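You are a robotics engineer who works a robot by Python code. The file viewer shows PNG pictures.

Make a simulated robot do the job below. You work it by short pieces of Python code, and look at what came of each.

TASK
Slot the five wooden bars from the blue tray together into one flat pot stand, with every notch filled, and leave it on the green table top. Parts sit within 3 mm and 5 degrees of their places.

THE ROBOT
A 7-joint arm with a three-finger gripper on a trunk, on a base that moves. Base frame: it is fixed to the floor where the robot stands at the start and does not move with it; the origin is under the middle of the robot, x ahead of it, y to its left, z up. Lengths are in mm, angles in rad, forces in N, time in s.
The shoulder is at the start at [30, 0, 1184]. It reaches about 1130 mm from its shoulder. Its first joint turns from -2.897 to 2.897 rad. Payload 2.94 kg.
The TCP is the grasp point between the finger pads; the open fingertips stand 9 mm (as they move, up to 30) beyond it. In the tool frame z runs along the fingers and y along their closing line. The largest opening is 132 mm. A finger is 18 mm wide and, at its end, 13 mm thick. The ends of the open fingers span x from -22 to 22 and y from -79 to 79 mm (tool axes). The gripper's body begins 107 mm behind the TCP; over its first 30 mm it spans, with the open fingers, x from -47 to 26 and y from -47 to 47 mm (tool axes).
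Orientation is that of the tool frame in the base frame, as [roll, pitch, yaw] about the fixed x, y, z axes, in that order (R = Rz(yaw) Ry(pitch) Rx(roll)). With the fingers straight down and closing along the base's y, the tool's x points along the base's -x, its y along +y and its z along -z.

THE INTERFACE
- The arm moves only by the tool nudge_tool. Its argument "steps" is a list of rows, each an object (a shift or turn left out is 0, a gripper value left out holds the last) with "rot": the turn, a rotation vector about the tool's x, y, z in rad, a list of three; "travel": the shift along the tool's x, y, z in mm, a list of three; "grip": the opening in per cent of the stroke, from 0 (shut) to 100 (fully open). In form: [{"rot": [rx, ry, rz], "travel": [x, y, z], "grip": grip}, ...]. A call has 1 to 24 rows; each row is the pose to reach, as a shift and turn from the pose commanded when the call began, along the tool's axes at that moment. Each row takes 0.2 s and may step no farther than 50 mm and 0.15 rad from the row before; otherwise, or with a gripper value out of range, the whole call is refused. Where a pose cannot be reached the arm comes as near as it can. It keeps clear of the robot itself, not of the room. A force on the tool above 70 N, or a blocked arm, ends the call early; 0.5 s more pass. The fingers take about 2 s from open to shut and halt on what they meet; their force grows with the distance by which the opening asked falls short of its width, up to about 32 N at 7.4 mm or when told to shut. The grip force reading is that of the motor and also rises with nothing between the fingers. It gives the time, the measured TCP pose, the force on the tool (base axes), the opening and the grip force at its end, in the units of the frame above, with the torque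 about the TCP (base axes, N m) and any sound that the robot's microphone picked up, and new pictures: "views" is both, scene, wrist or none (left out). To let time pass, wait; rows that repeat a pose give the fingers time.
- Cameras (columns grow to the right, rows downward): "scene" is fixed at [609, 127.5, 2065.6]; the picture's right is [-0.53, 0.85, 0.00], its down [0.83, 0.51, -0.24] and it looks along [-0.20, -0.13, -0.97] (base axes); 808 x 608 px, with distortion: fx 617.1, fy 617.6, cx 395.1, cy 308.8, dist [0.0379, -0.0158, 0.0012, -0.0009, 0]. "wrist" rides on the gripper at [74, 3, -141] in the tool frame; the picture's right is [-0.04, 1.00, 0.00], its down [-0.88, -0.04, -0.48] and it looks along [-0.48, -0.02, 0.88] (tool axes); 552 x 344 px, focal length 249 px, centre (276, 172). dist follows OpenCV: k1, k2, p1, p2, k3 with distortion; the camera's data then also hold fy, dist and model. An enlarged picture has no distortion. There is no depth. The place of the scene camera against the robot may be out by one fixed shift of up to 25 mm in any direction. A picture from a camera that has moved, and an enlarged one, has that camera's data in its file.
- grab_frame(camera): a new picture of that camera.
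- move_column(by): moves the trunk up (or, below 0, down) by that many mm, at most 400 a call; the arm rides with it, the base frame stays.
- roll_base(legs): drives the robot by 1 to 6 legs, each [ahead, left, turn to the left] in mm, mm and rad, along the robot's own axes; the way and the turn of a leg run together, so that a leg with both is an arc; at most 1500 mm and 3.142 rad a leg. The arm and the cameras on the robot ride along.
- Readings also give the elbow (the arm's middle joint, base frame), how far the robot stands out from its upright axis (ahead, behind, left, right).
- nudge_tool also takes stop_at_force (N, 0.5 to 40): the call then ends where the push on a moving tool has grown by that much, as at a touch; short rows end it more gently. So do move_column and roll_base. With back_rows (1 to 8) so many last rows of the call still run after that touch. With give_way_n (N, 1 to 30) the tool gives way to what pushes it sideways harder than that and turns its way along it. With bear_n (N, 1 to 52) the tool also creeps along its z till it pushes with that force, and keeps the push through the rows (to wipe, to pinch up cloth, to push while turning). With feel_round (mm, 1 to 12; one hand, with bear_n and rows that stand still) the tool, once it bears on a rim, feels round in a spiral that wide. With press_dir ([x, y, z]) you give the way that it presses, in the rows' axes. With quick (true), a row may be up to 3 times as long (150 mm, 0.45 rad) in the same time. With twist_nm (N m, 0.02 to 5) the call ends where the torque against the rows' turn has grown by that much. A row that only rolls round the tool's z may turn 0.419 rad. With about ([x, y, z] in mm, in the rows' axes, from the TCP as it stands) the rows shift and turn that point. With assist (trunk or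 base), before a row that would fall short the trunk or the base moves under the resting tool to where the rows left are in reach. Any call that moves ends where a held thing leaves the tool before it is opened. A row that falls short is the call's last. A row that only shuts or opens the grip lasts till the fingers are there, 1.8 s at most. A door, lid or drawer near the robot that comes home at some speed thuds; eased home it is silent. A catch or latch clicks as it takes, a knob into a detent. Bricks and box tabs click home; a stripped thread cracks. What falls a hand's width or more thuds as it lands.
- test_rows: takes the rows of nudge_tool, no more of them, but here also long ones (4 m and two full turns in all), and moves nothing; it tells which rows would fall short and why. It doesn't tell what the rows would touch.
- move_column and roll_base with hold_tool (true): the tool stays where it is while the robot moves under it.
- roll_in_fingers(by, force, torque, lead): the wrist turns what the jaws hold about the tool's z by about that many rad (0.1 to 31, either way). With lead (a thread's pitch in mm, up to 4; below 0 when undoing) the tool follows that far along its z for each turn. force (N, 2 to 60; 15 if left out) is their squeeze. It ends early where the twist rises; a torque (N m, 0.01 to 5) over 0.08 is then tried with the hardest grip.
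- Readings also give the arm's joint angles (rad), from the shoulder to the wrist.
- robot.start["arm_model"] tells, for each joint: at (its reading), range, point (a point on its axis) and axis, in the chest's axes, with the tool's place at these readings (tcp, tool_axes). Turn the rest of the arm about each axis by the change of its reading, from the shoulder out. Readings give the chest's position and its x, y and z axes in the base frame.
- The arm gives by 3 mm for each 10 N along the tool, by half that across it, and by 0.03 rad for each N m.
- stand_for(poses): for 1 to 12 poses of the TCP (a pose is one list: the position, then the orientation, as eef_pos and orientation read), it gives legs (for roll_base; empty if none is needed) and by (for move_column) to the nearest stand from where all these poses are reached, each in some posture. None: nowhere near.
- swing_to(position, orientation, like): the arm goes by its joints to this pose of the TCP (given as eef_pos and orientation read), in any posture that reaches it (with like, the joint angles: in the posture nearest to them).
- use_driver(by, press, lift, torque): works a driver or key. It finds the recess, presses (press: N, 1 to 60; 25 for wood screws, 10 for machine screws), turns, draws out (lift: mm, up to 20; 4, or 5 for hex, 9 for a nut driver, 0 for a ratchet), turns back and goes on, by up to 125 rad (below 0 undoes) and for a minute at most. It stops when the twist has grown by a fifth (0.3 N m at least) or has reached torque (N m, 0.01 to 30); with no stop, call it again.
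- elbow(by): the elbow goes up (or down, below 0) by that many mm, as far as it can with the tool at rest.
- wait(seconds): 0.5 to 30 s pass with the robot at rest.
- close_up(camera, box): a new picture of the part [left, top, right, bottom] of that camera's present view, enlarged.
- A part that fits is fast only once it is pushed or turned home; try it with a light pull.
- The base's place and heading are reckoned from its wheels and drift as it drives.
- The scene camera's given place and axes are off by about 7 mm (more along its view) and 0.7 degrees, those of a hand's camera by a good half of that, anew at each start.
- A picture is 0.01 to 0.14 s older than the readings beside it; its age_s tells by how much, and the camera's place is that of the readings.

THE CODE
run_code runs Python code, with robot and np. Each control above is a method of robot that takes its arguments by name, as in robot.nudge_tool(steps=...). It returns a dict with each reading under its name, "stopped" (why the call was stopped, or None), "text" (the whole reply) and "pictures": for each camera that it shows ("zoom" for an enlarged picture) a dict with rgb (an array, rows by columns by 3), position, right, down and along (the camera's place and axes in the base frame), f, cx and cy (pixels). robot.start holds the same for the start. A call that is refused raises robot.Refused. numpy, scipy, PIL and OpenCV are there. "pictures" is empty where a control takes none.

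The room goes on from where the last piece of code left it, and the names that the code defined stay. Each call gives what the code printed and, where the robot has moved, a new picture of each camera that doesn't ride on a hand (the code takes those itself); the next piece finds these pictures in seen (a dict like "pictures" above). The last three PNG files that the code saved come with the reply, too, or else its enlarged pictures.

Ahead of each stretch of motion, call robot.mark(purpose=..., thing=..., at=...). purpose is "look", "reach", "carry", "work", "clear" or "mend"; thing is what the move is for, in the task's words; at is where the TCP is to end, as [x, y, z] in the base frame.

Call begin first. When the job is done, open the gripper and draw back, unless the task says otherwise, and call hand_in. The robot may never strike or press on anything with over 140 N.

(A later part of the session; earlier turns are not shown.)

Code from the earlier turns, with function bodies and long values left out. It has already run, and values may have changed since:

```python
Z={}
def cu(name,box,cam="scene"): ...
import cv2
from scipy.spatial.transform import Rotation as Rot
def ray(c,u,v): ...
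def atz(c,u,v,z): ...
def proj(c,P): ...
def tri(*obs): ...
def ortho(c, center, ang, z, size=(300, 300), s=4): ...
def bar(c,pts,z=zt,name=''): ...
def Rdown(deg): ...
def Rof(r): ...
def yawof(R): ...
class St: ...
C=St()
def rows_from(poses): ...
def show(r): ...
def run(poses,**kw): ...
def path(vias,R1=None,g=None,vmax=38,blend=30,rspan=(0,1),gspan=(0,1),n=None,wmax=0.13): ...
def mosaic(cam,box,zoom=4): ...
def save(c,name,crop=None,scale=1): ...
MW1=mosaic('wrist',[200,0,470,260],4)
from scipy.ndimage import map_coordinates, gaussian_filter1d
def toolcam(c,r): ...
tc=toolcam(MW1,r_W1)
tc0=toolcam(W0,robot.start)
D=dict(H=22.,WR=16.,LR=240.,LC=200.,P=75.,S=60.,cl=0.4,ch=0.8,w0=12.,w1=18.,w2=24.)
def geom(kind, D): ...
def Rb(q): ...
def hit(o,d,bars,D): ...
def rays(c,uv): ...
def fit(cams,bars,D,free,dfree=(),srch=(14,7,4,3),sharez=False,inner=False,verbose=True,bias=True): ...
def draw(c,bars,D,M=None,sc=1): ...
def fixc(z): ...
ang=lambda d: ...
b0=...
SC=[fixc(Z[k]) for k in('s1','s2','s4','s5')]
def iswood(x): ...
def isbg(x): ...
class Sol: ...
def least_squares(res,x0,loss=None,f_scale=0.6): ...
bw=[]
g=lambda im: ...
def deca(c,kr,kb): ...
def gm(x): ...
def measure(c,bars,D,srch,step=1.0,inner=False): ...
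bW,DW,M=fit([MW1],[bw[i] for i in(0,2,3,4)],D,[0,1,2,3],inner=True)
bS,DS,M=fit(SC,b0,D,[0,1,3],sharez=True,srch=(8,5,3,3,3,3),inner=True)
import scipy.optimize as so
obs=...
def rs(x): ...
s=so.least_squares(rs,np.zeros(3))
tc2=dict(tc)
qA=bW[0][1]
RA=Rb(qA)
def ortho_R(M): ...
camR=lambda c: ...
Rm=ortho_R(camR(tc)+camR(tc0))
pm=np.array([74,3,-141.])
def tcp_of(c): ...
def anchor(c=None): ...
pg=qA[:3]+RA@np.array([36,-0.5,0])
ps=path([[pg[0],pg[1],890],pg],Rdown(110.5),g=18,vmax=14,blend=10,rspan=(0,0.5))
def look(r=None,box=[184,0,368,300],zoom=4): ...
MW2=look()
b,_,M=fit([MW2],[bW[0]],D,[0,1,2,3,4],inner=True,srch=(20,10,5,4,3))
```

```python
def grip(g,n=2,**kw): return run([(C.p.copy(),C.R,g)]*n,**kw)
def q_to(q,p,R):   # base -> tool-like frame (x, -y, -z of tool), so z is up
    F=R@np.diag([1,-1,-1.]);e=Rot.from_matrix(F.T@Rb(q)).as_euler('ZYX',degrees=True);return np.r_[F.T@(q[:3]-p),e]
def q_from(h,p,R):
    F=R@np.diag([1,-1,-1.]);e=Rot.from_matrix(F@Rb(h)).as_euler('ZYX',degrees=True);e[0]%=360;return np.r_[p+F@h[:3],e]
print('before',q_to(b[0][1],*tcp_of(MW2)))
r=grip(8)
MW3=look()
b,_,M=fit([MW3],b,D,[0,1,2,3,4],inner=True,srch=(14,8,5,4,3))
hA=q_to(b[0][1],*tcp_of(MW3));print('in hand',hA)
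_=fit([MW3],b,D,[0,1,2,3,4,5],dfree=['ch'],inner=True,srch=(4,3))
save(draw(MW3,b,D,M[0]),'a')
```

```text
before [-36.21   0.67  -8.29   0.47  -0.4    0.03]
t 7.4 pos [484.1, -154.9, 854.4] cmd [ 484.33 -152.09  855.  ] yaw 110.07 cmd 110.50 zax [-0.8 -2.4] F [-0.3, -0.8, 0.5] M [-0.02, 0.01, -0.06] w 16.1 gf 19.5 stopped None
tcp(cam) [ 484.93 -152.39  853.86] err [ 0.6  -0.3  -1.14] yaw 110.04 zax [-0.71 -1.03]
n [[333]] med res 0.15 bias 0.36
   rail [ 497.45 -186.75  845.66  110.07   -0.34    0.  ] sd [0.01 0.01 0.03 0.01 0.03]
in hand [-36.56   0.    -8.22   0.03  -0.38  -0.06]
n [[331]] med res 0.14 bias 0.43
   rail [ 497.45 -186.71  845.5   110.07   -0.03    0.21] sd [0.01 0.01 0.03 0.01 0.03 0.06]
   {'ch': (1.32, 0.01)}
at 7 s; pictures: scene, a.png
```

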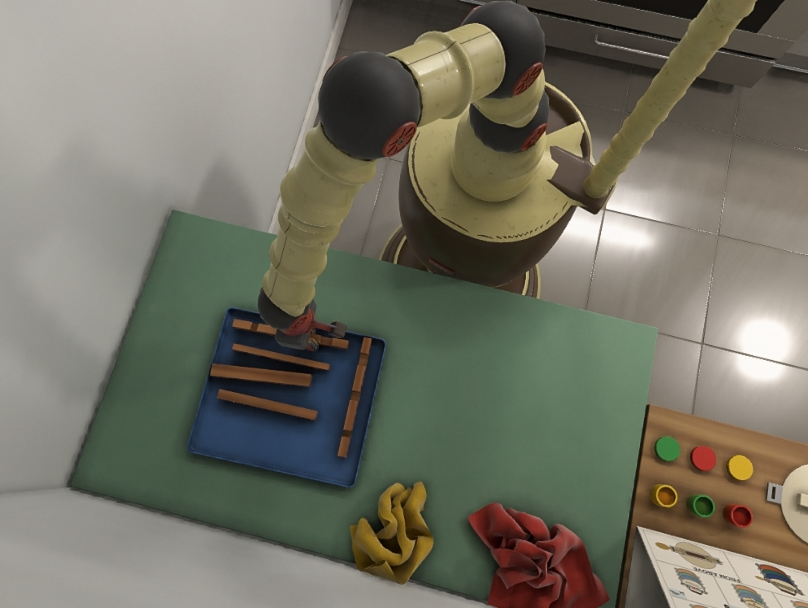

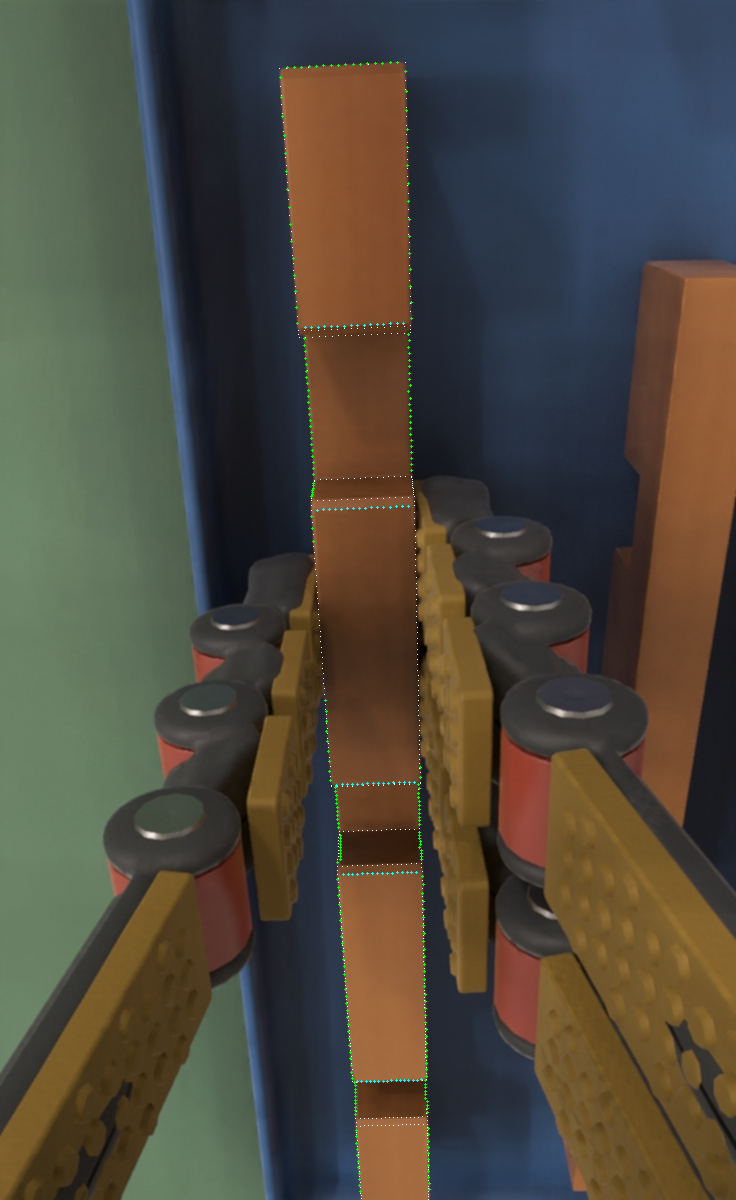

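```python
D['ch']=1.35
e1=np.array([np.cos(np.radians(200)),np.sin(np.radians(200)),0]);e2=np.array([np.cos(np.radians(110)),np.sin(np.radians(110)),0])
ctr=np.array([430,170,0.])
pA=ctr-60*e2+36.5*e1
robot.mark(purpose="carry",thing="first long wooden bar",at=[float(pA[0]),float(pA[1]),851.])
ps=path([[C.p[0],C.p[1],925],[pA[0],pA[1],925],[pA[0],pA[1],860]],Rdown(200),vmax=34,blend=32,rspan=(0.14,0.88))
print(len(ps))
r=run(ps)
def down(dz,step,f,**kw):
    n=int(np.ceil(dz/step));return run([(C.p-np.array([0,0,dz*(k+1)/n]),C.R,None) for k in range(n)],stop_at_force=f,**kw)
if r['stopped'] is None:
    r=down(14,1.2,2.5)
MW4=look()
b,_,M=fit([MW4],[('rail',q_from(hA,*tcp_of(MW4)))],D,[0,1,2,3,4],inner=True,srch=(14,8,5,4,3))
print('in hand',q_to(b[0][1],*tcp_of(MW4)))
save(draw(MW4,b,D,M[0]),'a')
```

```text
24
t 12.7 pos [416.9, 101.7, 859.4] cmd [416.22 101.13 860.  ] yaw 199.57 cmd 200.00 zax [ 0.6 -4.7] F [-0.4, 0.5, -0.5] M [-0.01, 0.06, 0.02] w 16.1 gf 19.4 stopped None
clock: 15.0
eef_pos: [418.2, 101.7, 850.9]
orientation: [-3.137, 0.001, -2.8]
ft_force: [0.3, 0.1, 0.6]
moment: [0.01, -0.01, -0.01]
width: 16.1
gripper_force: 19.9
joint angles: [-0.257, 0.173, 0.745, 1.941, -0.01, 0.278, -0.075]
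elbow: [261.7, 58.8, 1506.2]
joints allow a turn about the tool's z of: [2.967, -2.793]
trunk travel left (down, up): [-248.0, 292.0]
robot x, y, heading: [-0.5, 1.5, -0.001]
stands out: [475.0, 270.0, 277.0, 270.0]
chest position: [5.2, 2.3, 1182.1]
chest axes: [[1.0, 0.0, -0.0038], [0.0, 1.0, -0.0018], [0.0038, 0.0018, 1.0]]
stopped in row 9: the force on the tool changed by as much as was asked; the commanded pose now lies on the row's line, as far along as the tool got
t 15.0 pos [418.2, 101.7, 850.9] cmd [418.2 101.7 850.9] yaw 199.57 cmd 200.00 zax [ 2.5 -4. ] F [0.3, 0.1, 0.6] M [0.01, -0.01, -0.01] w 16.1 gf 19.9 stopped stopped in row 9: the force on the tool changed by as much as was asked; the commanded pose now lies on the row's line, as far along as the tool got
tcp(cam) [418.55 102.06 851.18] err [0.35 0.36 0.28] yaw 199.57 zax [-0.54 -3.59]
n [[320]] med res 0.19 bias 0.32
   rail [452.94 114.28 842.68 199.58  -0.14   0.12] sd [0.01 0.01 0.03 0.01 0.03]
in hand [-36.51  -0.03  -8.44   0.01  -0.04  -0.06]
at 15 s; pictures: scene, a.png
```

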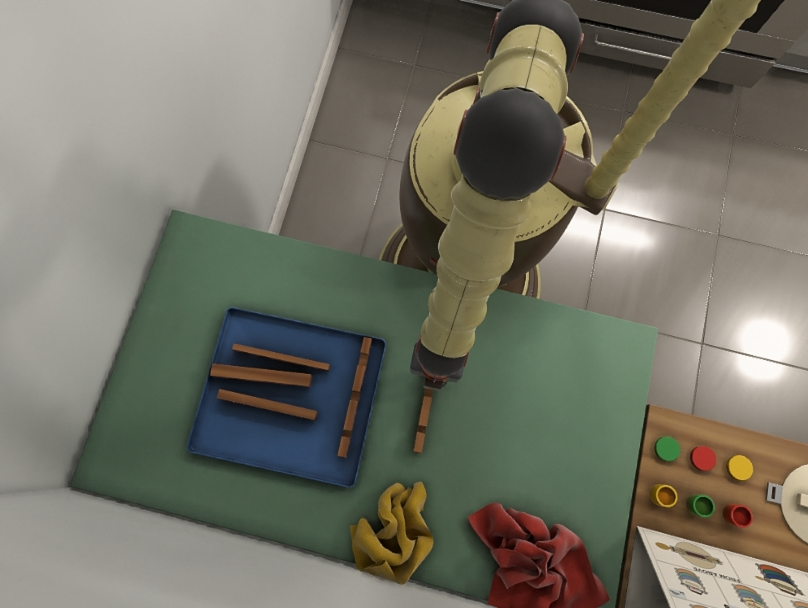

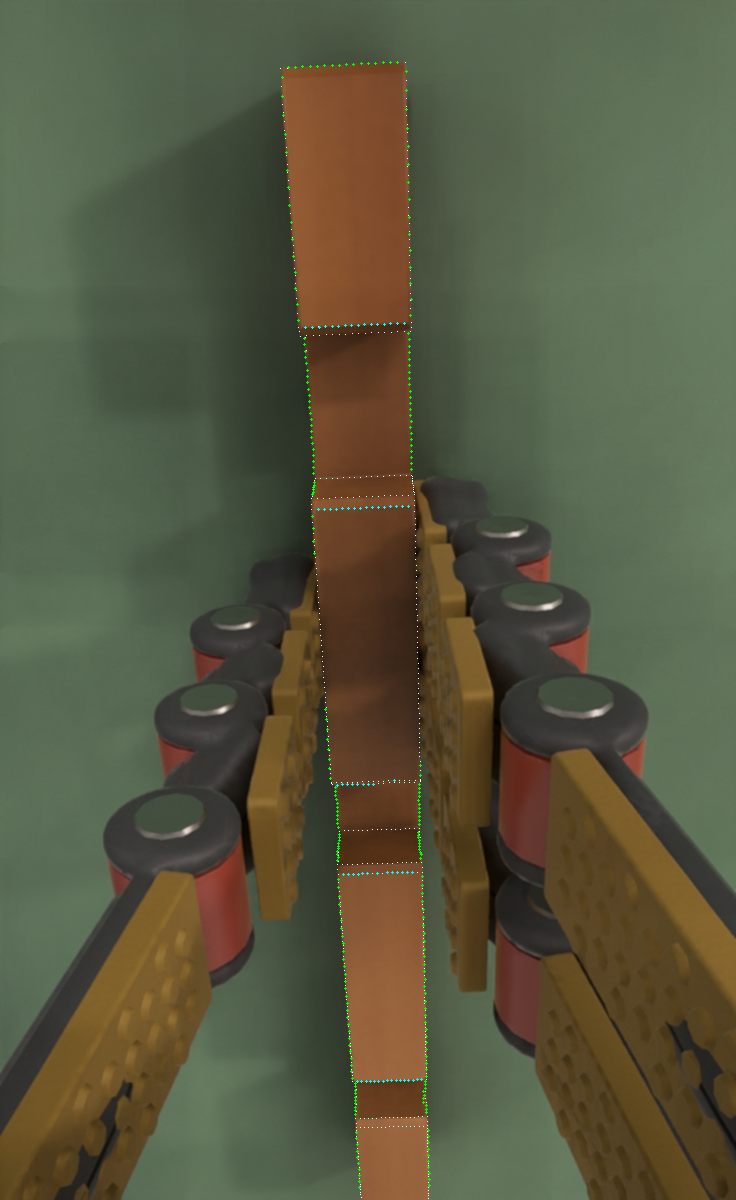

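```python
qA1=b[0][1].copy()
def rot2(d): a=np.radians(d);return np.array([[np.cos(a),-np.sin(a)],[np.sin(a),np.cos(a)]])
s_ref=bS[0][1].copy();t_ref=np.array([497.0,-186.1,845.6])
def s2t(q):
    o=q.copy();o[:2]=t_ref[:2]+rot2(-0.61)@(q[:2]-s_ref[:2]);o[2]=q[2]-s_ref[2]+t_ref[2];o[3]-=0.61;return o
def t2s(q):
    o=q.copy();o[:2]=s_ref[:2]+rot2(0.61)@(q[:2]-t_ref[:2]);o[2]=q[2]+s_ref[2]-t_ref[2];o[3]+=0.61;return o
MS2=mosaic('scene',[320,325,454,470],6)
qa=t2s(qA1);qa[4:]=0
bb,_,M=fit([MS2],[('rail',qa),bS[1]],D,[0,1,3],inner=True,srch=(16,8,5,3,3))
print(s2t(bb[0][1]),qA1)
qB=s2t(bb[1][1]);print(qB)
save(draw(MS2,bb,D,M[0]),'a')
for v in(200,300,400):
    row=MS2['rgb'][v,300:450].astype(int);u=300+np.argmax(row[:,2]-row[:,1]+row[:,2]*0.3)
    print(Rb(bb[1][1]).T@(atz(MS2,u,v,813)-bb[1][1][:3]))
```

```text
n [[173, 349]] med res 0.13 bias 0.13
   rail [460.28 115.34 822.94 200.21   0.     0.  ] sd [0.03 0.03 0.02]
   rail [545.29  -6.42 825.86 200.13   0.     0.  ] sd [0.02 0.01 0.01]
[452.85 116.73 842.68 199.6    0.     0.  ] [452.94 114.28 842.68 199.58  -0.14   0.12]
[536.56  -5.92 845.6  199.52   0.     0.  ]
[ 87.3  -38.35 -12.86]
[ 52.2  -37.77 -12.86]
[ 17.62 -37.53 -12.86]
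at 15 s; pictures: a.png
```

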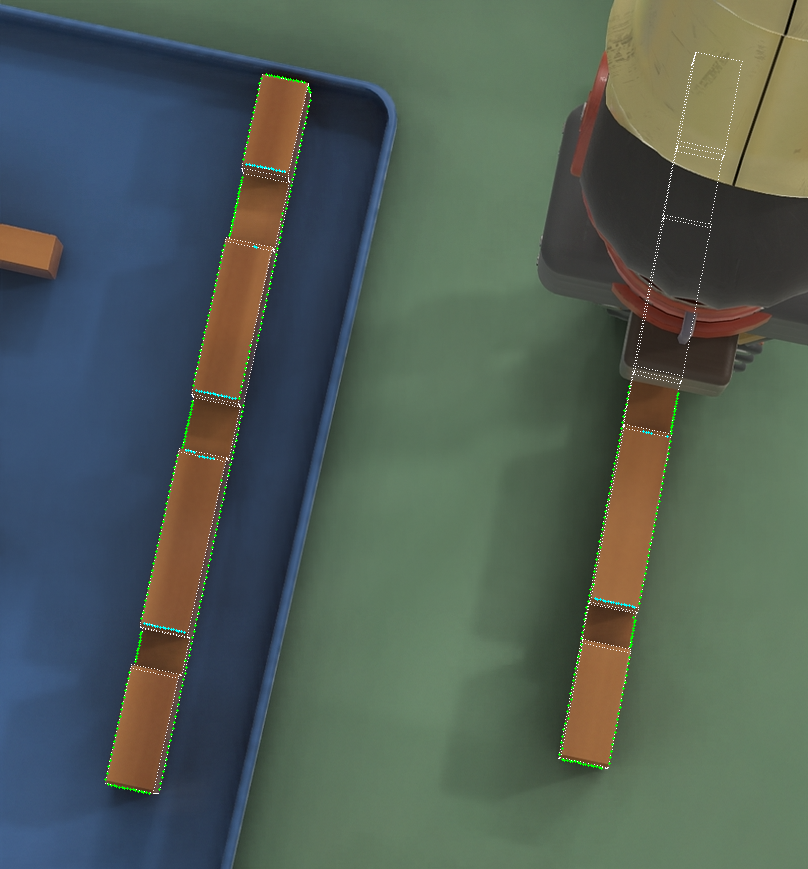

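```python
C.p=tcp_of(MW4)[0]+np.array([-1.0,-0.3,0])
robot.mark(purpose="clear",thing="first long wooden bar",at=[float(C.p[0]),float(C.p[1]),900.])
r=grip(20.5,1)
qB[:2]=[536.5,-7.3]
pg=qB[:3]+Rb(qB)@np.array([36.5,0,0]);pg[2]=854.3
robot.mark(purpose="reach",thing="second long wooden bar",at=pg.tolist())
ps=path([[C.p[0],C.p[1],915],[pg[0],pg[1],915],pg],Rdown(199.6),vmax=24,blend=28,rspan=(0.2,0.8))
print(len(ps))
r=run(ps)
MW5=look()
b,_,M=fit([MW5],[('rail',qB)],D,[0,1,2,3,4],inner=True,srch=(20,10,5,4,3))
print('in hand',q_to(b[0][1],*tcp_of(MW5)))
save(draw(MW5,b,D,M[0]),'a')
```

```text
t 16.5 pos [417.1, 99.9, 851.8] cmd [417.55 101.76 851.18] yaw 199.57 cmd 200.00 zax [ 0.6 -4.7] F [-0.5, 0.8, -0.3] M [-0.01, 0.04, 0.02] w 27.7 gf 0.1 stopped None
16
t 20.0 pos [503.1, -21.2, 855.0] cmd [502.1  -19.49 854.3 ] yaw 199.57 cmd 199.60 zax [-1.3 -5.3] F [0.3, -0.5, -0.3] M [-0.01, 0.0, -0.02] w 27.7 gf 0.1 stopped None
tcp(cam) [502.7  -21.   854.02] err [ 0.6  -1.5  -0.28] yaw 199.57 zax [-4.46 -3.21]
n [[324]] med res 0.20 bias 0.24
   rail [536.38  -8.07 847.08 199.5    0.23   0.  ] sd [0.02 0.01 0.08 0.01 0.07]
in hand [-36.1   -0.91  -6.75  -0.07   0.54  -0.09]
at 20 s; pictures: scene, a.png
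```

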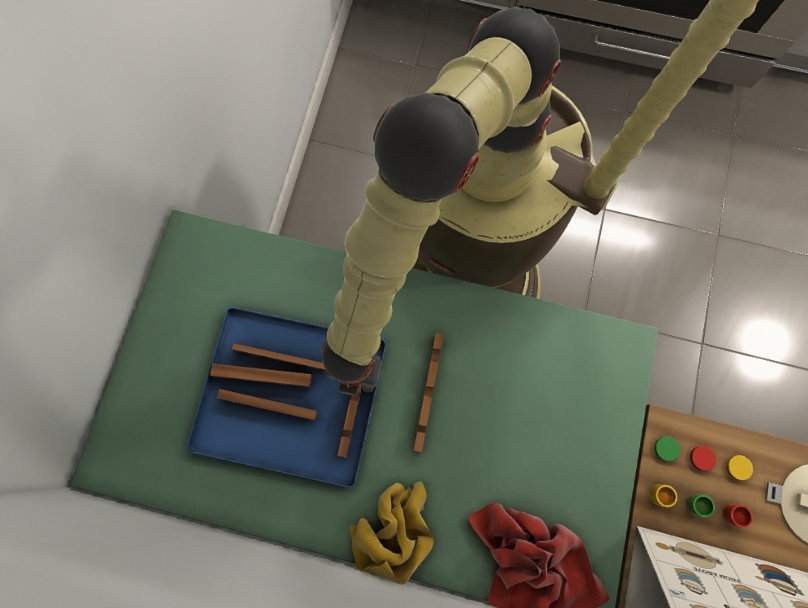

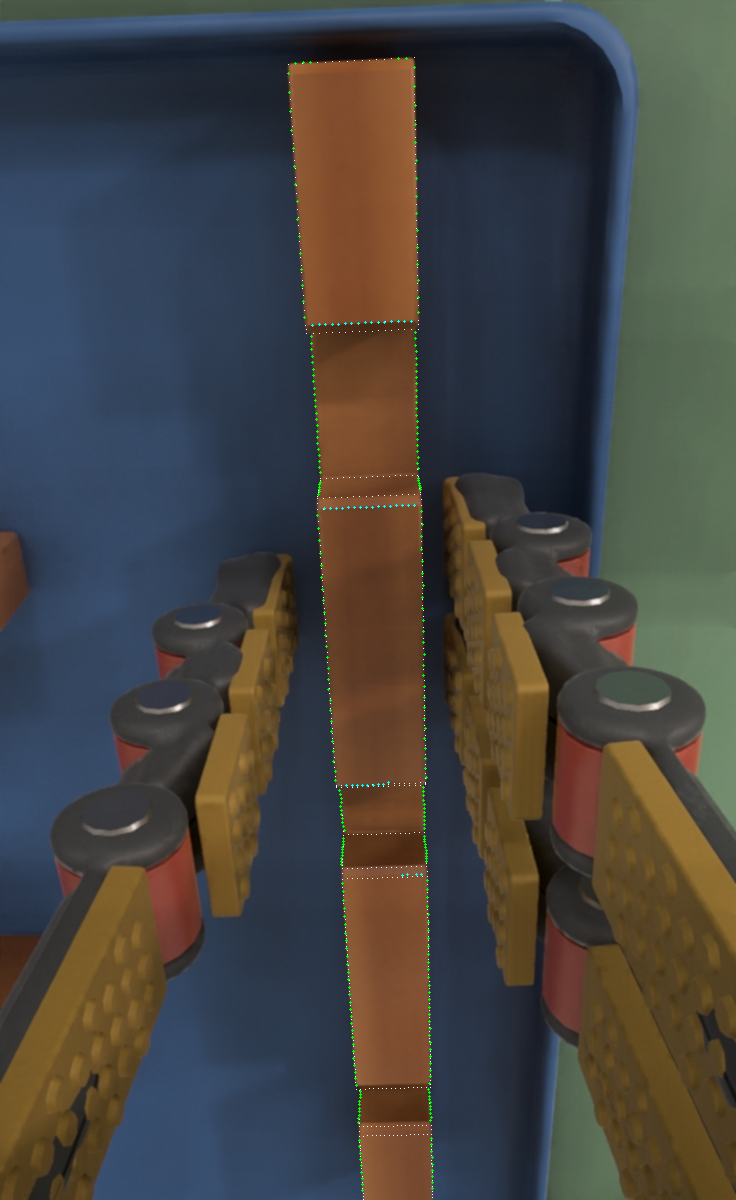

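```python
MS3=mosaic('scene',[390,325,524,475],6)
bb,_,M=fit([MS3],[bb[0]],D,[0,1,3],inner=True,srch=(16,8,5,3,3));sA=bb[0][1].copy()
_=fit([MS3],[bb[0]],D,[0,1,3],dfree=['LR','P','WR'],inner=True,srch=(3,3))
r=grip(8,1)
MW6=look()
b,_,M=fit([MW6],b,D,[0,1,2,3,4],inner=True,srch=(14,8,5,4,3))
hB=q_to(b[0][1],*tcp_of(MW6));print('in hand',hB)
assert r['gripper_force']>12 and 14<r['width']<18
qa=qA1.copy();qa[4:]=0
pB=qa[:3]+Rb(qa)@np.array([-hB[0],-120,0]);pB[2]=855
pB[:2]-=[0.8,0.3]
robot.mark(purpose="carry",thing="second long wooden bar",at=[float(pB[0]),float(pB[1]),851.])
ps=path([[C.p[0],C.p[1],922],[pB[0],pB[1],922],pB],Rdown(199.6),vmax=30,blend=32,rspan=(0.14,0.88))
print(len(ps))
r=run(ps)
MW7=look(box=[0,0,368,310])
save(MW7,'a',scale=0.75)
```

```text
n [[337]] med res 0.34 bias -0.52
   rail [459.35 115.26 822.94 200.23   0.     0.  ] sd [0.02 0.01 0.01]
n [[347]] med res 0.23 bias 0.40
   rail [459.32 115.26 822.94 200.22   0.     0.  ] sd [0.02 0.02 0.01]
   {'LR': (239.84, 1.31), 'P': (75.13, 0.03), 'WR': (15.33, 1.31)}
t 21.5 pos [502.3, -20.8, 854.9] cmd [502.1  -19.49 854.3 ] yaw 199.34 cmd 199.60 zax [-3.2 -6. ] F [-0.6, -1.6, 0.6] M [-0.06, -0.09, -0.07] w 16.1 gf 19.8 stopped None
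tcp(cam) [501.2  -20.44 853.92] err [-0.9  -0.95 -0.38] yaw 199.26 zax [-3.89 -5.09]
n [[299]] med res 0.14 bias 0.39
   rail [535.05  -8.68 845.66 199.29  -0.04   0.  ] sd [0.02 0.01 0.04 0.01 0.03]
in hand [-35.89   0.03  -8.07   0.03   0.26  -0.2 ]
19
t 25.7 pos [379.0, 213.0, 855.2] cmd [378.11 215.02 855.  ] yaw 199.34 cmd 199.60 zax [-5.1 -6.7] F [-0.2, 0.0, -1.1] M [0.01, 0.02, 0.0] w 16.1 gf 19.7 stopped None
tcp(cam) [378.54 214.25 854.51] err [ 0.43 -0.77 -0.49] yaw 199.33 zax [-4.8  -2.24]
at 26 s; pictures: scene, a.png
```

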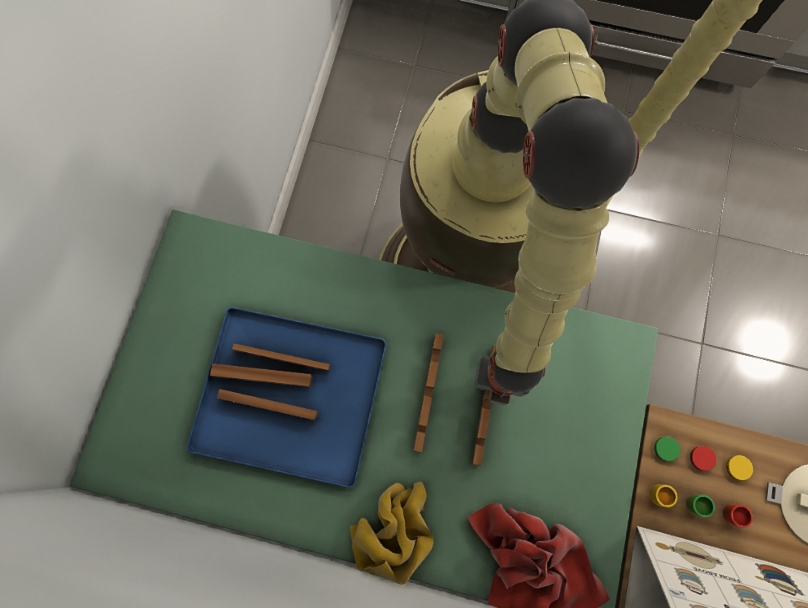

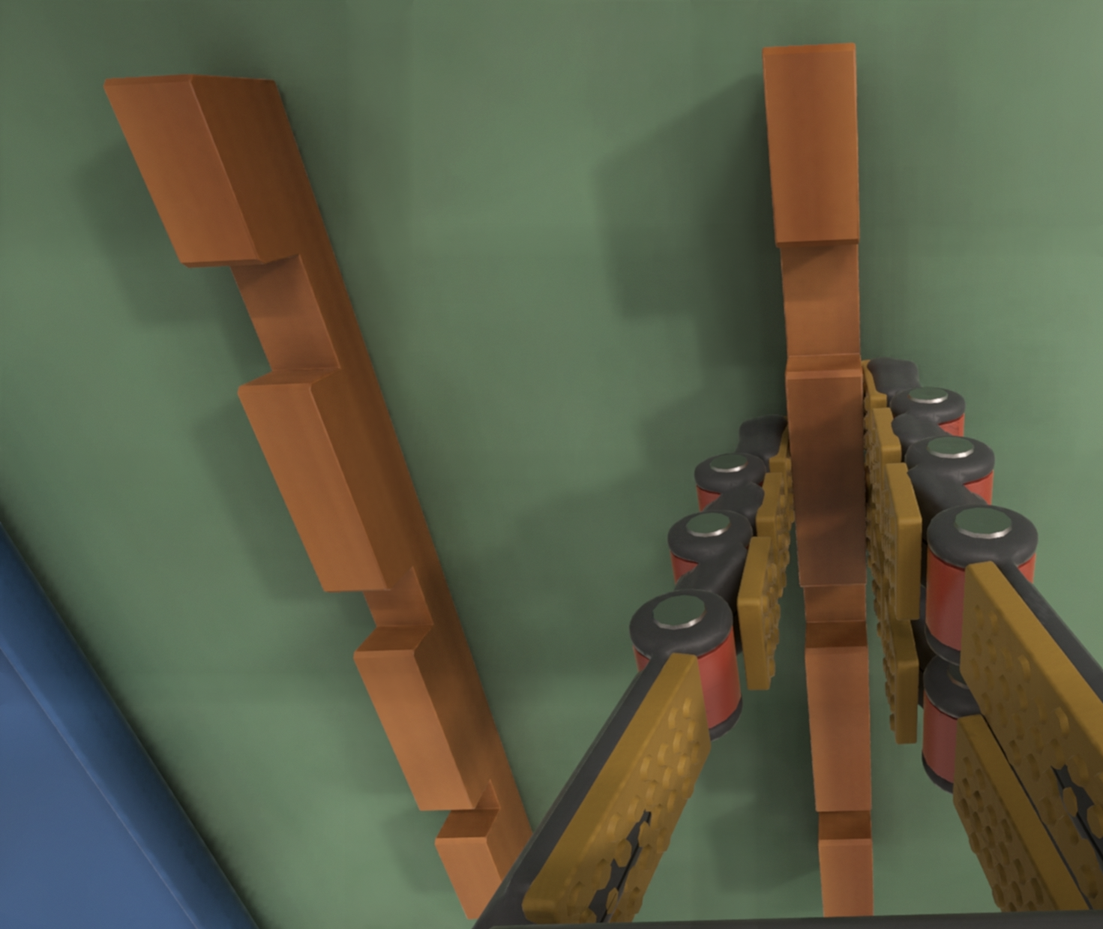

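```python
def geom(kind,D):
    H=D['H'];ch=D['ch']
    if kind=='rail': L=D['LR'];W=D['WR'];N=[(-D['P'],D['w0']+D['cl']),(0,D['w1']+D['cl']),(D['P'],D['w2']+D['cl'])];zo,zc,sg=0,-H,-1
    else: L=D['LC'];W=D[kind];N=[(-D['S'],D['WR']+D['cl']),(D['S'],D['WR']+D['cl'])];zo,zc,sg=-H,0,1
    pr=[(-L/2,zc),(-L/2,zo+sg*ch),(-L/2+ch,zo)];xs=[-L/2]
    for c,w in N:
        pr+=[(c-w/2-ch,zo),(c-w/2,zo+sg*ch),(c-w/2,-H/2),(c+w/2,-H/2),(c+w/2,zo+sg*ch),(c+w/2+ch,zo)];xs+=[c-w/2,c+w/2]
    pr+=[(L/2-ch,zo),(L/2,zo+sg*ch),(L/2,zc)];xs+=[L/2]
    E=[]
    for i,(x,z) in enumerate(pr):
        x2,z2=pr[(i+1)%len(pr)]
        E+=[((x,-W/2,z),(x,W/2,z)),((x,-W/2,z),(x2,-W/2,z2)),((x,W/2,z),(x2,W/2,z2))]
    B=[((-L/2,-W/2,min(zc,-H/2)),(L/2,W/2,max(zc,-H/2)))]
    for j,(a,b) in enumerate(zip(xs[::2],xs[1::2])):
        for f in(0,.5,1):
            z1=zo+sg*ch*(1-f)
            B.append(((a+ch*f,-W/2,min(z1,-H/2)),(b-ch*f,W/2,max(z1,-H/2))))
    return np.array(E,float),np.array(B,float)
def rel(qa,qb):
    R=Rb(qa);return np.r_[R.T@(qb[:3]-qa[:3]),Rot.from_matrix(R.T@Rb(qb)).as_euler('ZYX',degrees=True)]
b,_,M=fit([MW7],[('rail',qA1),('rail',q_from(hB,*tcp_of(MW7)))],D,[0,1,2,3,4],inner=True,srch=(24,14,8,5,4,3))
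b2,D2,M=fit([MW7],b,D,[0,1,2,3,4,5],dfree=['ch','cl','H','WR','P','w0','w2'],inner=True,srch=(4,3,3))
print('rel',rel(b[0][1],b[1][1]),rel(b2[0][1],b2[1][1]),'hand',q_to(b[1][1],*tcp_of(MW7)))
save(draw(MW7,b2,D2,M[0]),'a',scale=0.9)
MS4=mosaic('scene',[390,325,524,475],6)
qs=t2s(b[1][1]);qs[2]=sA[2]+3.4;qs[4:]=0;qs[1]+=2.5
bb,_,M=fit([MS4],[('rail',sA),('rail',qs)],D,[0,1,3],inner=True,srch=(16,8,5,3,3))
print('scene rel',rel(bb[0][1],bb[1][1]))
save(draw(MS4,bb,D,M[0],1.3),'b')
```

```text
n [[442, 295]] med res 0.38 bias -0.53
   rail [450.81 114.67 842.52 199.62   0.06   0.12] sd [0.01 0.02 0.03 0.02 0.02]
   rail [412.29 225.99 847.35 199.29   0.11  -0.17] sd [0.01 0.01 0.11 0.01 0.07]
n [[442, 319]] med res 0.18 bias -1.36
   rail [450.68 114.58 842.52 199.87   0.38  -0.57] sd [0.03 0.02 0.05 0.03 0.04 0.12]
   rail [412.16 225.94 846.56 199.3    0.14  -0.12] sd [0.02 0.01 0.04 0.01 0.05 0.07]
   {'ch': (1.33, 0.03), 'cl': (0.29, 0.08), 'H': (23.53, 0.05), 'WR': (16.45, 0.05), 'P': (74.75, 0.03), 'w0': (11.58, 0.1), 'w2': (24.0, 0.06)}
rel [  -1.1  -117.78    5.09   -0.33    0.05   -0.3 ] [  -1.65 -117.85    2.84   -0.57   -0.23    0.46] hand [-35.77   0.09  -6.97  -0.04   0.41  -0.2 ]
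n [[343, 169]] med res 0.22 bias -0.09
   rail [459.41 115.11 822.94 200.21   0.     0.  ] sd [0.02 0.01 0.01]
   rail [419.54 226.58 826.34 199.9    0.     0.  ] sd [0.02 0.03 0.02]
scene rel [  -1.08 -118.38    3.4    -0.3     0.      0.  ]
at 26 s; pictures: a.png, b.png
```

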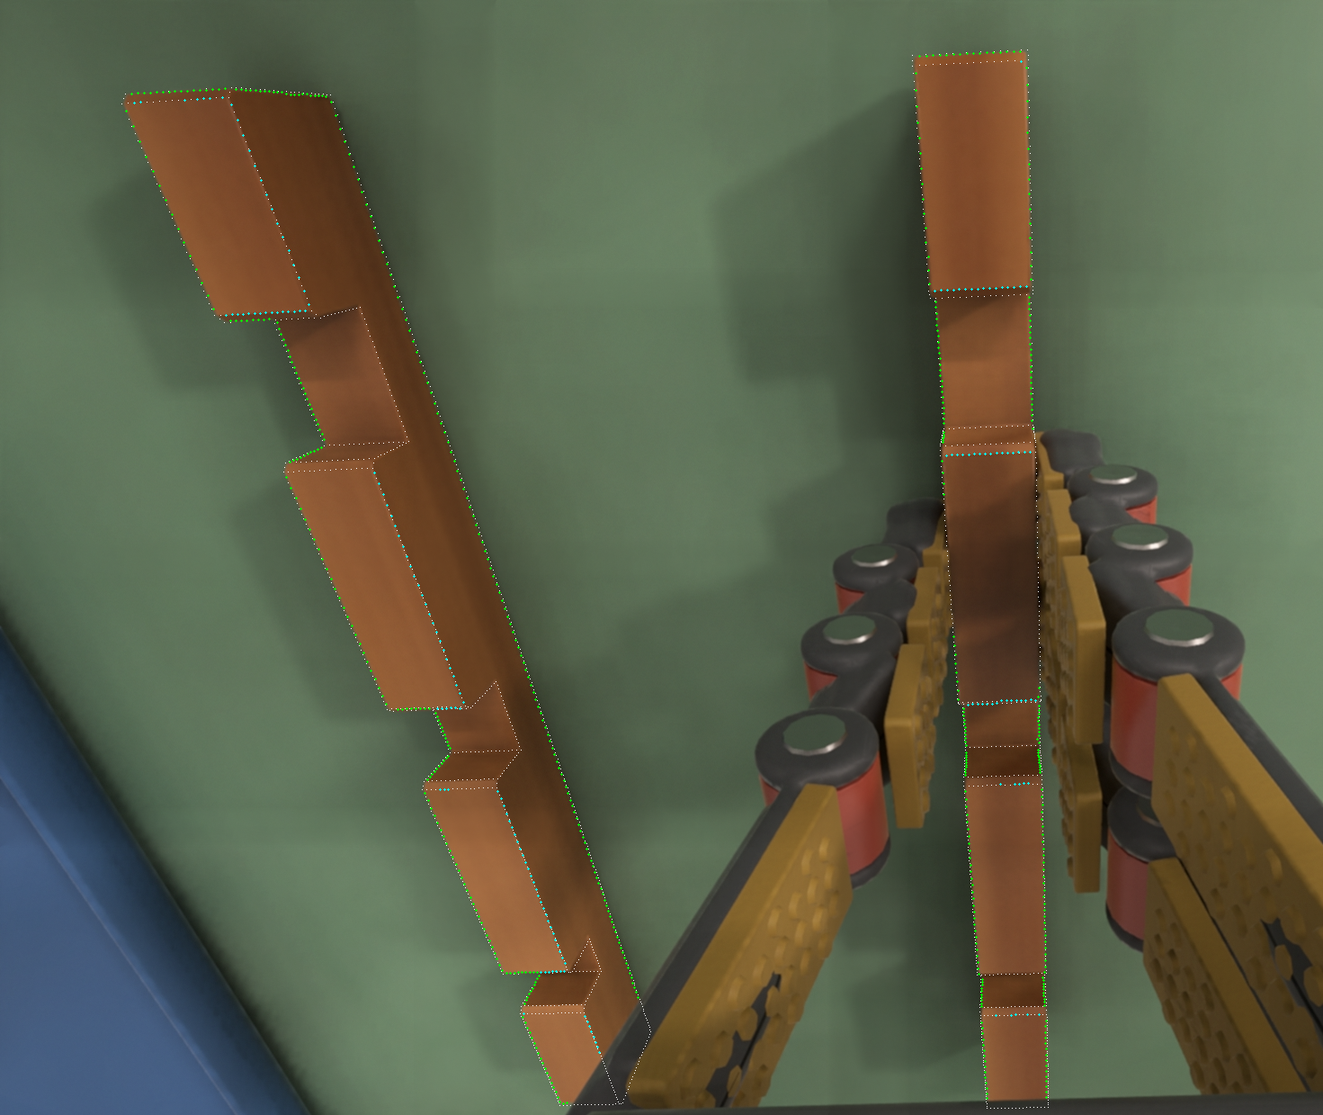

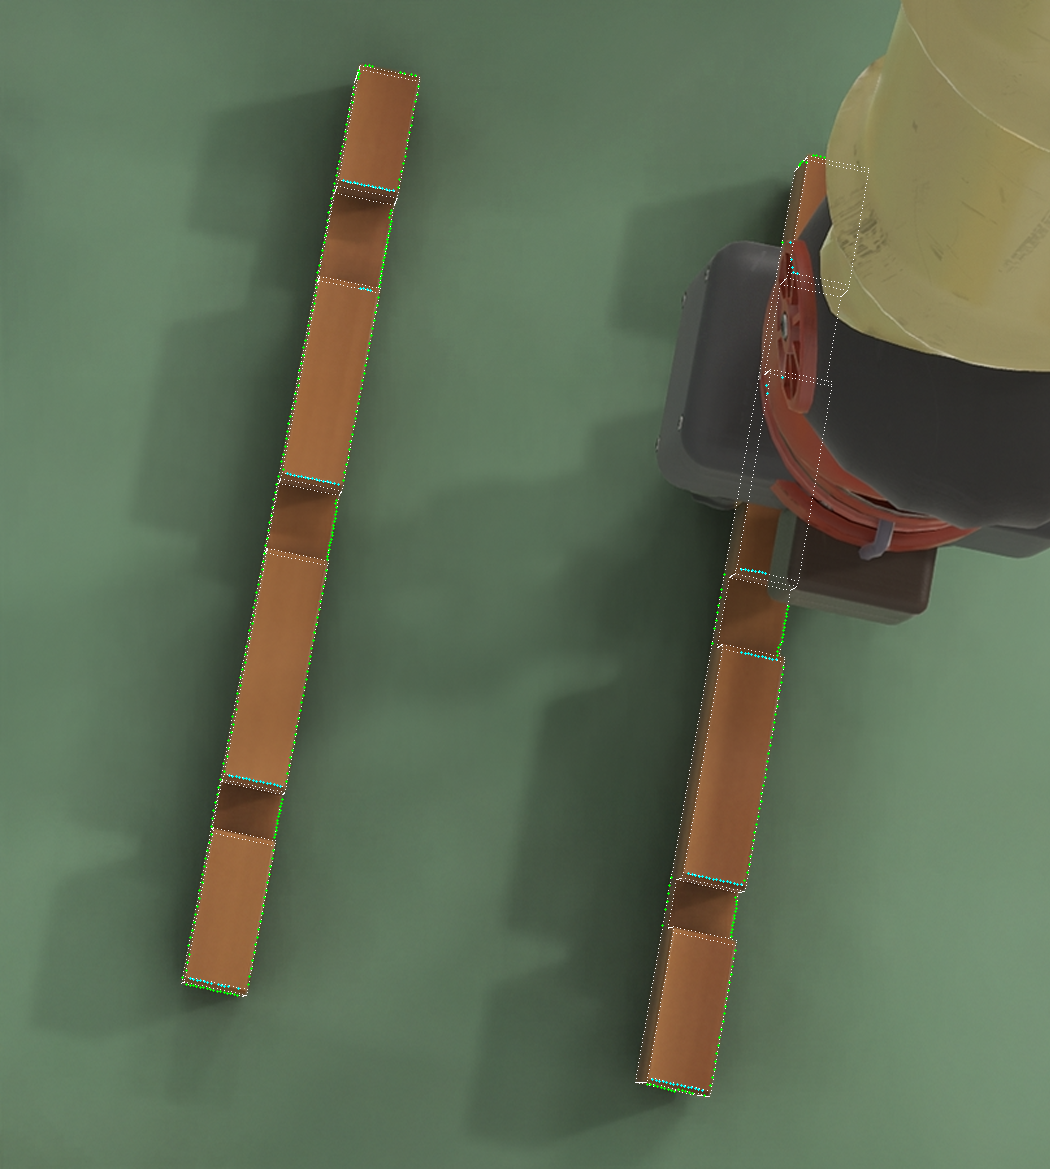

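```python
Rz=lambda d:Rot.from_euler('z',d,degrees=True).as_matrix()
RAw=Rz(199.6)
def small(dp,dyaw=0,n=2,**kw):
    return run([(C.p+np.array(dp)*(k+1)/n,Rz(dyaw*(k+1)/n)@C.R,None) for k in range(n)],**kw)
r=small(RAw@np.array([1.1,-1.5,-2.0]),0.35)
def scene_rel(dz):
    global bb,MS
    MS=mosaic('scene',[390,325,524,475],6)
    bb[1][1][2]=sA[2]+dz
    bb,_,M=fit([MS],bb,D,[0,1,3],inner=True,srch=(12,8,5,3,3))
    e=rel(bb[0][1],bb[1][1]);print('scene rel',e);return e
e=scene_rel(1.4)
print(tcp_of(robot.grab_frame(camera='wrist')['pictures']['wrist'])[0])
```

```text
t 26.3 pos [377.4, 213.7, 852.5] cmd [376.57 216.06 853.  ] yaw 199.29 cmd 199.95 zax [-5.7 -7.9] F [1.0, 1.2, -0.4] M [-0.05, 0.04, -0.02] w 16.1 gf 19.8 stopped None
n [[347, 160]] med res 0.23 bias -0.08
   rail [459.4  115.1  822.94 200.21   0.     0.  ] sd [0.02 0.01 0.01]
   rail [418.63 227.88 824.34 199.91   0.     0.  ] sd [0.02 0.03 0.02]
scene rel [  -0.69 -119.92    1.4    -0.29    0.      0.  ]
[378.43 215.64 852.63]
at 26 s; pictures: scene, 105_zoom.png, 106_zoom.png
```

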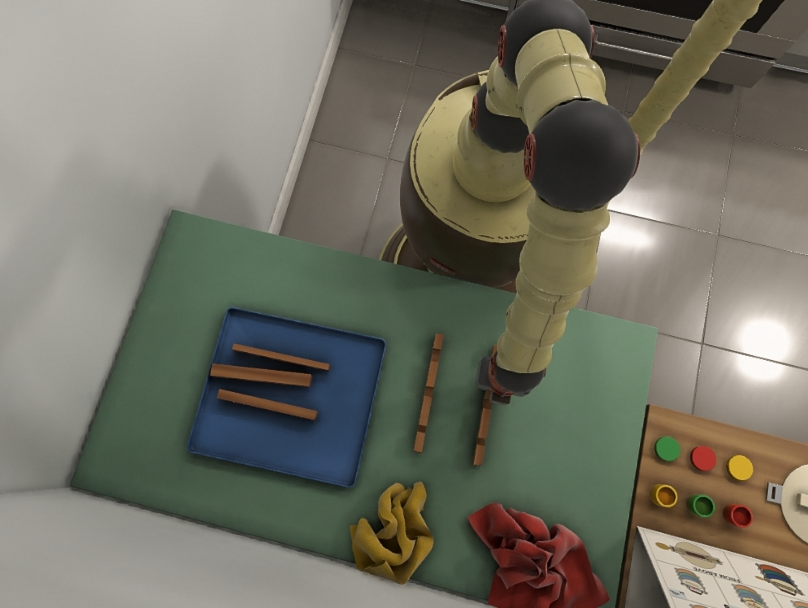

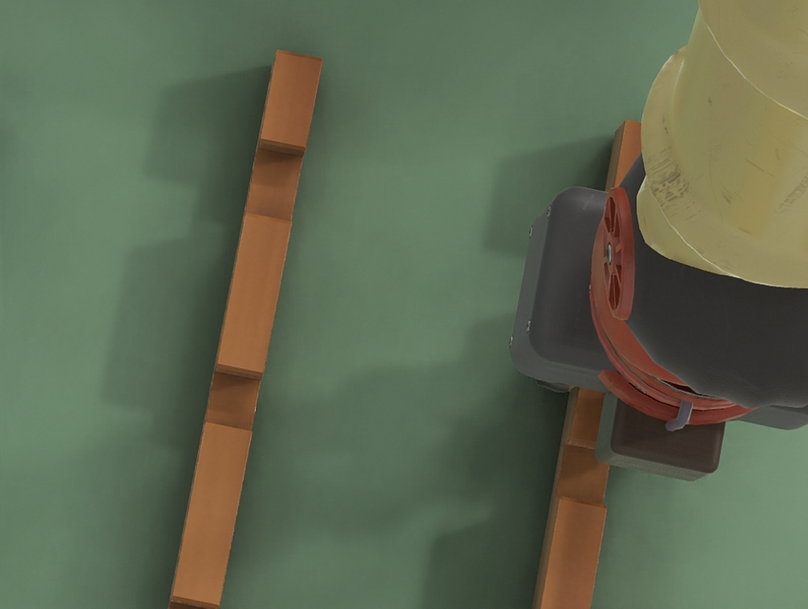

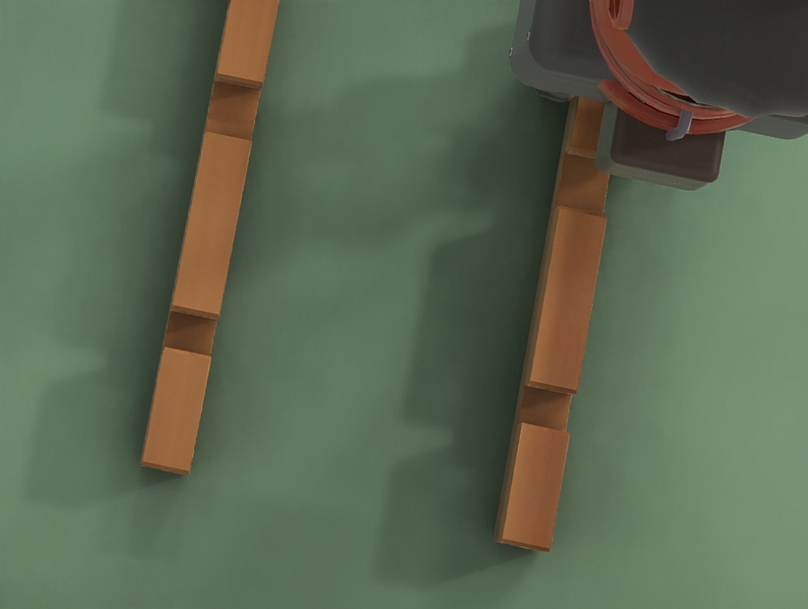

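```python
dp=RAw@np.array([0.6,0.0,0])
ps=[(C.p+dp-np.array([0,0,0.7*(k+1)]),Rz(0.25)@C.R,None) for k in range(7)]
pc=ps[0][0].copy()
r=run(ps,stop_at_force=2.5)
pt=tcp_of(robot.grab_frame(camera='wrist')['pictures']['wrist'])[0];print(pt)
C.p=np.array([pc[0],pc[1],pt[2]])
e=scene_rel(0)
save(draw(MS,bb,D),'a')
```

```text
clock: 27.9
eef_pos: [377.2, 215.4, 852.7]
orientation: [-3.137, -0.005, -2.796]
ft_force: [-0.2, 0.6, 0.6]
moment: [-0.04, 0.0, 0.03]
width: 16.1
gripper_force: 19.7
joint angles: [-0.555, 0.18, 0.749, 1.915, -0.01, 0.297, 0.218]
elbow: [237.1, 129.6, 1504.3]
joints allow a turn about the tool's z of: [2.793, -3.142]
trunk travel left (down, up): [-248.0, 292.0]
robot x, y, heading: [-0.5, 1.5, -0.001]
stands out: [442.0, 270.0, 279.0, 270.0]
chest position: [3.5, 4.1, 1183.7]
chest axes: [[1.0, 0.0, -0.0035], [0.0, 1.0, -0.0028], [0.0035, 0.0028, 1.0]]
stopped in row 5: the force on the tool changed by as much as was asked; the commanded pose now lies on the row's line, as far along as the tool got
t 27.9 pos [377.2, 215.4, 852.7] cmd [377.2 215.4 852.7] yaw 199.80 cmd 199.95 zax [-3.1 -6. ] F [-0.2, 0.6, 0.6] M [-0.04, 0.0, 0.03] w 16.1 gf 19.7 stopped stopped in row 5: the force on the tool changed by as much as was asked; the commanded pose now lies on the row's line, as far along as the tool got
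[377.22 216.81 850.48]
n [[341, 161]] med res 0.22 bias -0.06
   rail [459.4  115.1  822.94 200.21   0.     0.  ] sd [0.02 0.01 0.01]
   rail [417.94 228.32 822.94 200.41   0.     0.  ] sd [0.02 0.02 0.02]
scene rel [  -0.2  -120.57    0.      0.21    0.      0.  ]
at 28 s; pictures: scene, a.png
```

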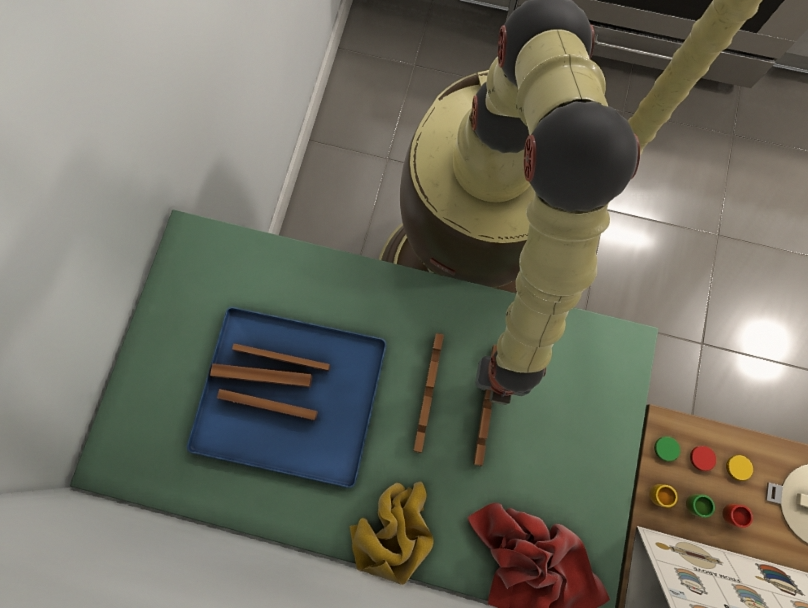

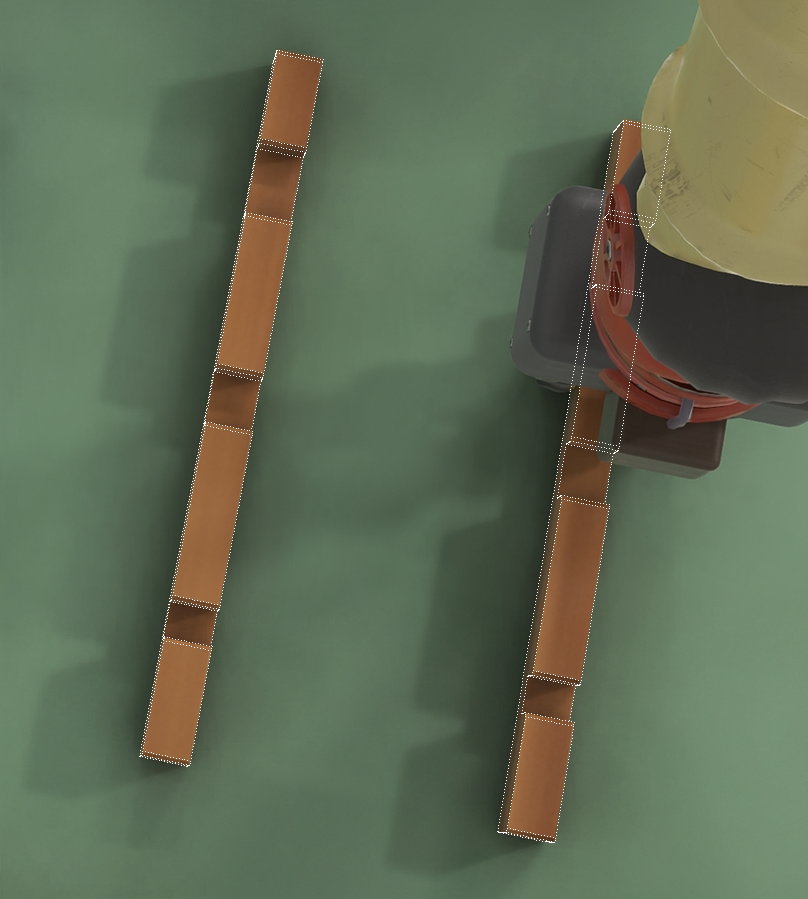

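```python
C.R=Rz(0.25)@C.R
# fold the small standing tilt into the tracked pose
C.R=Rot.from_rotvec([-0.003,0.002,0]).as_matrix()@C.R;print(C.R[:2,2])
robot.mark(purpose="clear",thing="second long wooden bar",at=[float(C.p[0]),float(C.p[1]),900.])
r=grip(23.5,1)
qM=np.array([640.8,-147.3,845.6,108.52,0,0]);print(s2t(bS[4][1]))
pg=qM[:3]+Rb(qM)@np.array([12,0,0]);pg[2]=856.5
robot.mark(purpose="reach",thing="middle-width wooden cross bar",at=pg.tolist())
ps=path([[C.p[0],C.p[1],920],[pg[0],pg[1],920],pg],Rdown(108.5),vmax=38,blend=30,rspan=(0.1,0.8))
print(len(ps))
r=run(ps)
MW8=look()
b,_,M=fit([MW8],[('w1',qM)],D,[0,1,2,3],inner=True,srch=(24,12,6,4,3))
print('in hand',q_to(b[0][1],*tcp_of(MW8)))
save(draw(MW8,b,D,M[0]),'a')
e=scene_rel(0)
```

```text
[-0. -0.]
t 28.9 pos [376.3, 214.6, 850.7] cmd [376.01 215.86 850.48] yaw 199.80 cmd 200.20 zax [-4.1 -6.4] F [-0.4, -0.8, 0.4] M [0.0, -0.03, 0.0] w 31.3 gf 0.0 stopped None
[ 640.95 -147.14  845.6   108.5     0.      0.  ]
24
t 34.9 pos [637.7, -139.1, 859.7] cmd [ 636.99 -135.92  856.5 ] yaw 108.40 cmd 108.50 zax [ 0.1 -5.2] F [0.6, -0.9, -0.6] M [0.02, -0.02, 0.03] w 31.3 gf 0.0 stopped None
tcp(cam) [ 636.06 -137.08  858.11] err [-0.93 -1.15  1.61] yaw 108.10 zax [ 5.12 -4.3 ]
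n [[217]] med res 0.11 bias 0.50
   w1 [ 640.2  -146.95  846.31  108.33    0.      0.  ] sd [0.01 0.01 0.04 0.01]
in hand [-10.6   -0.83 -11.87   0.23  -0.33   0.2 ]
n [[339, 286]] med res 0.38 bias -0.23
   rail [459.4  115.18 822.94 200.22   0.     0.  ] sd [0.02 0.01 0.01]
   rail [417.35 228.17 822.94 200.39   0.     0.  ] sd [0.02 0.02 0.01]
scene rel [   0.4  -120.56    0.      0.17    0.      0.  ]
at 35 s; pictures: scene, a.png
```

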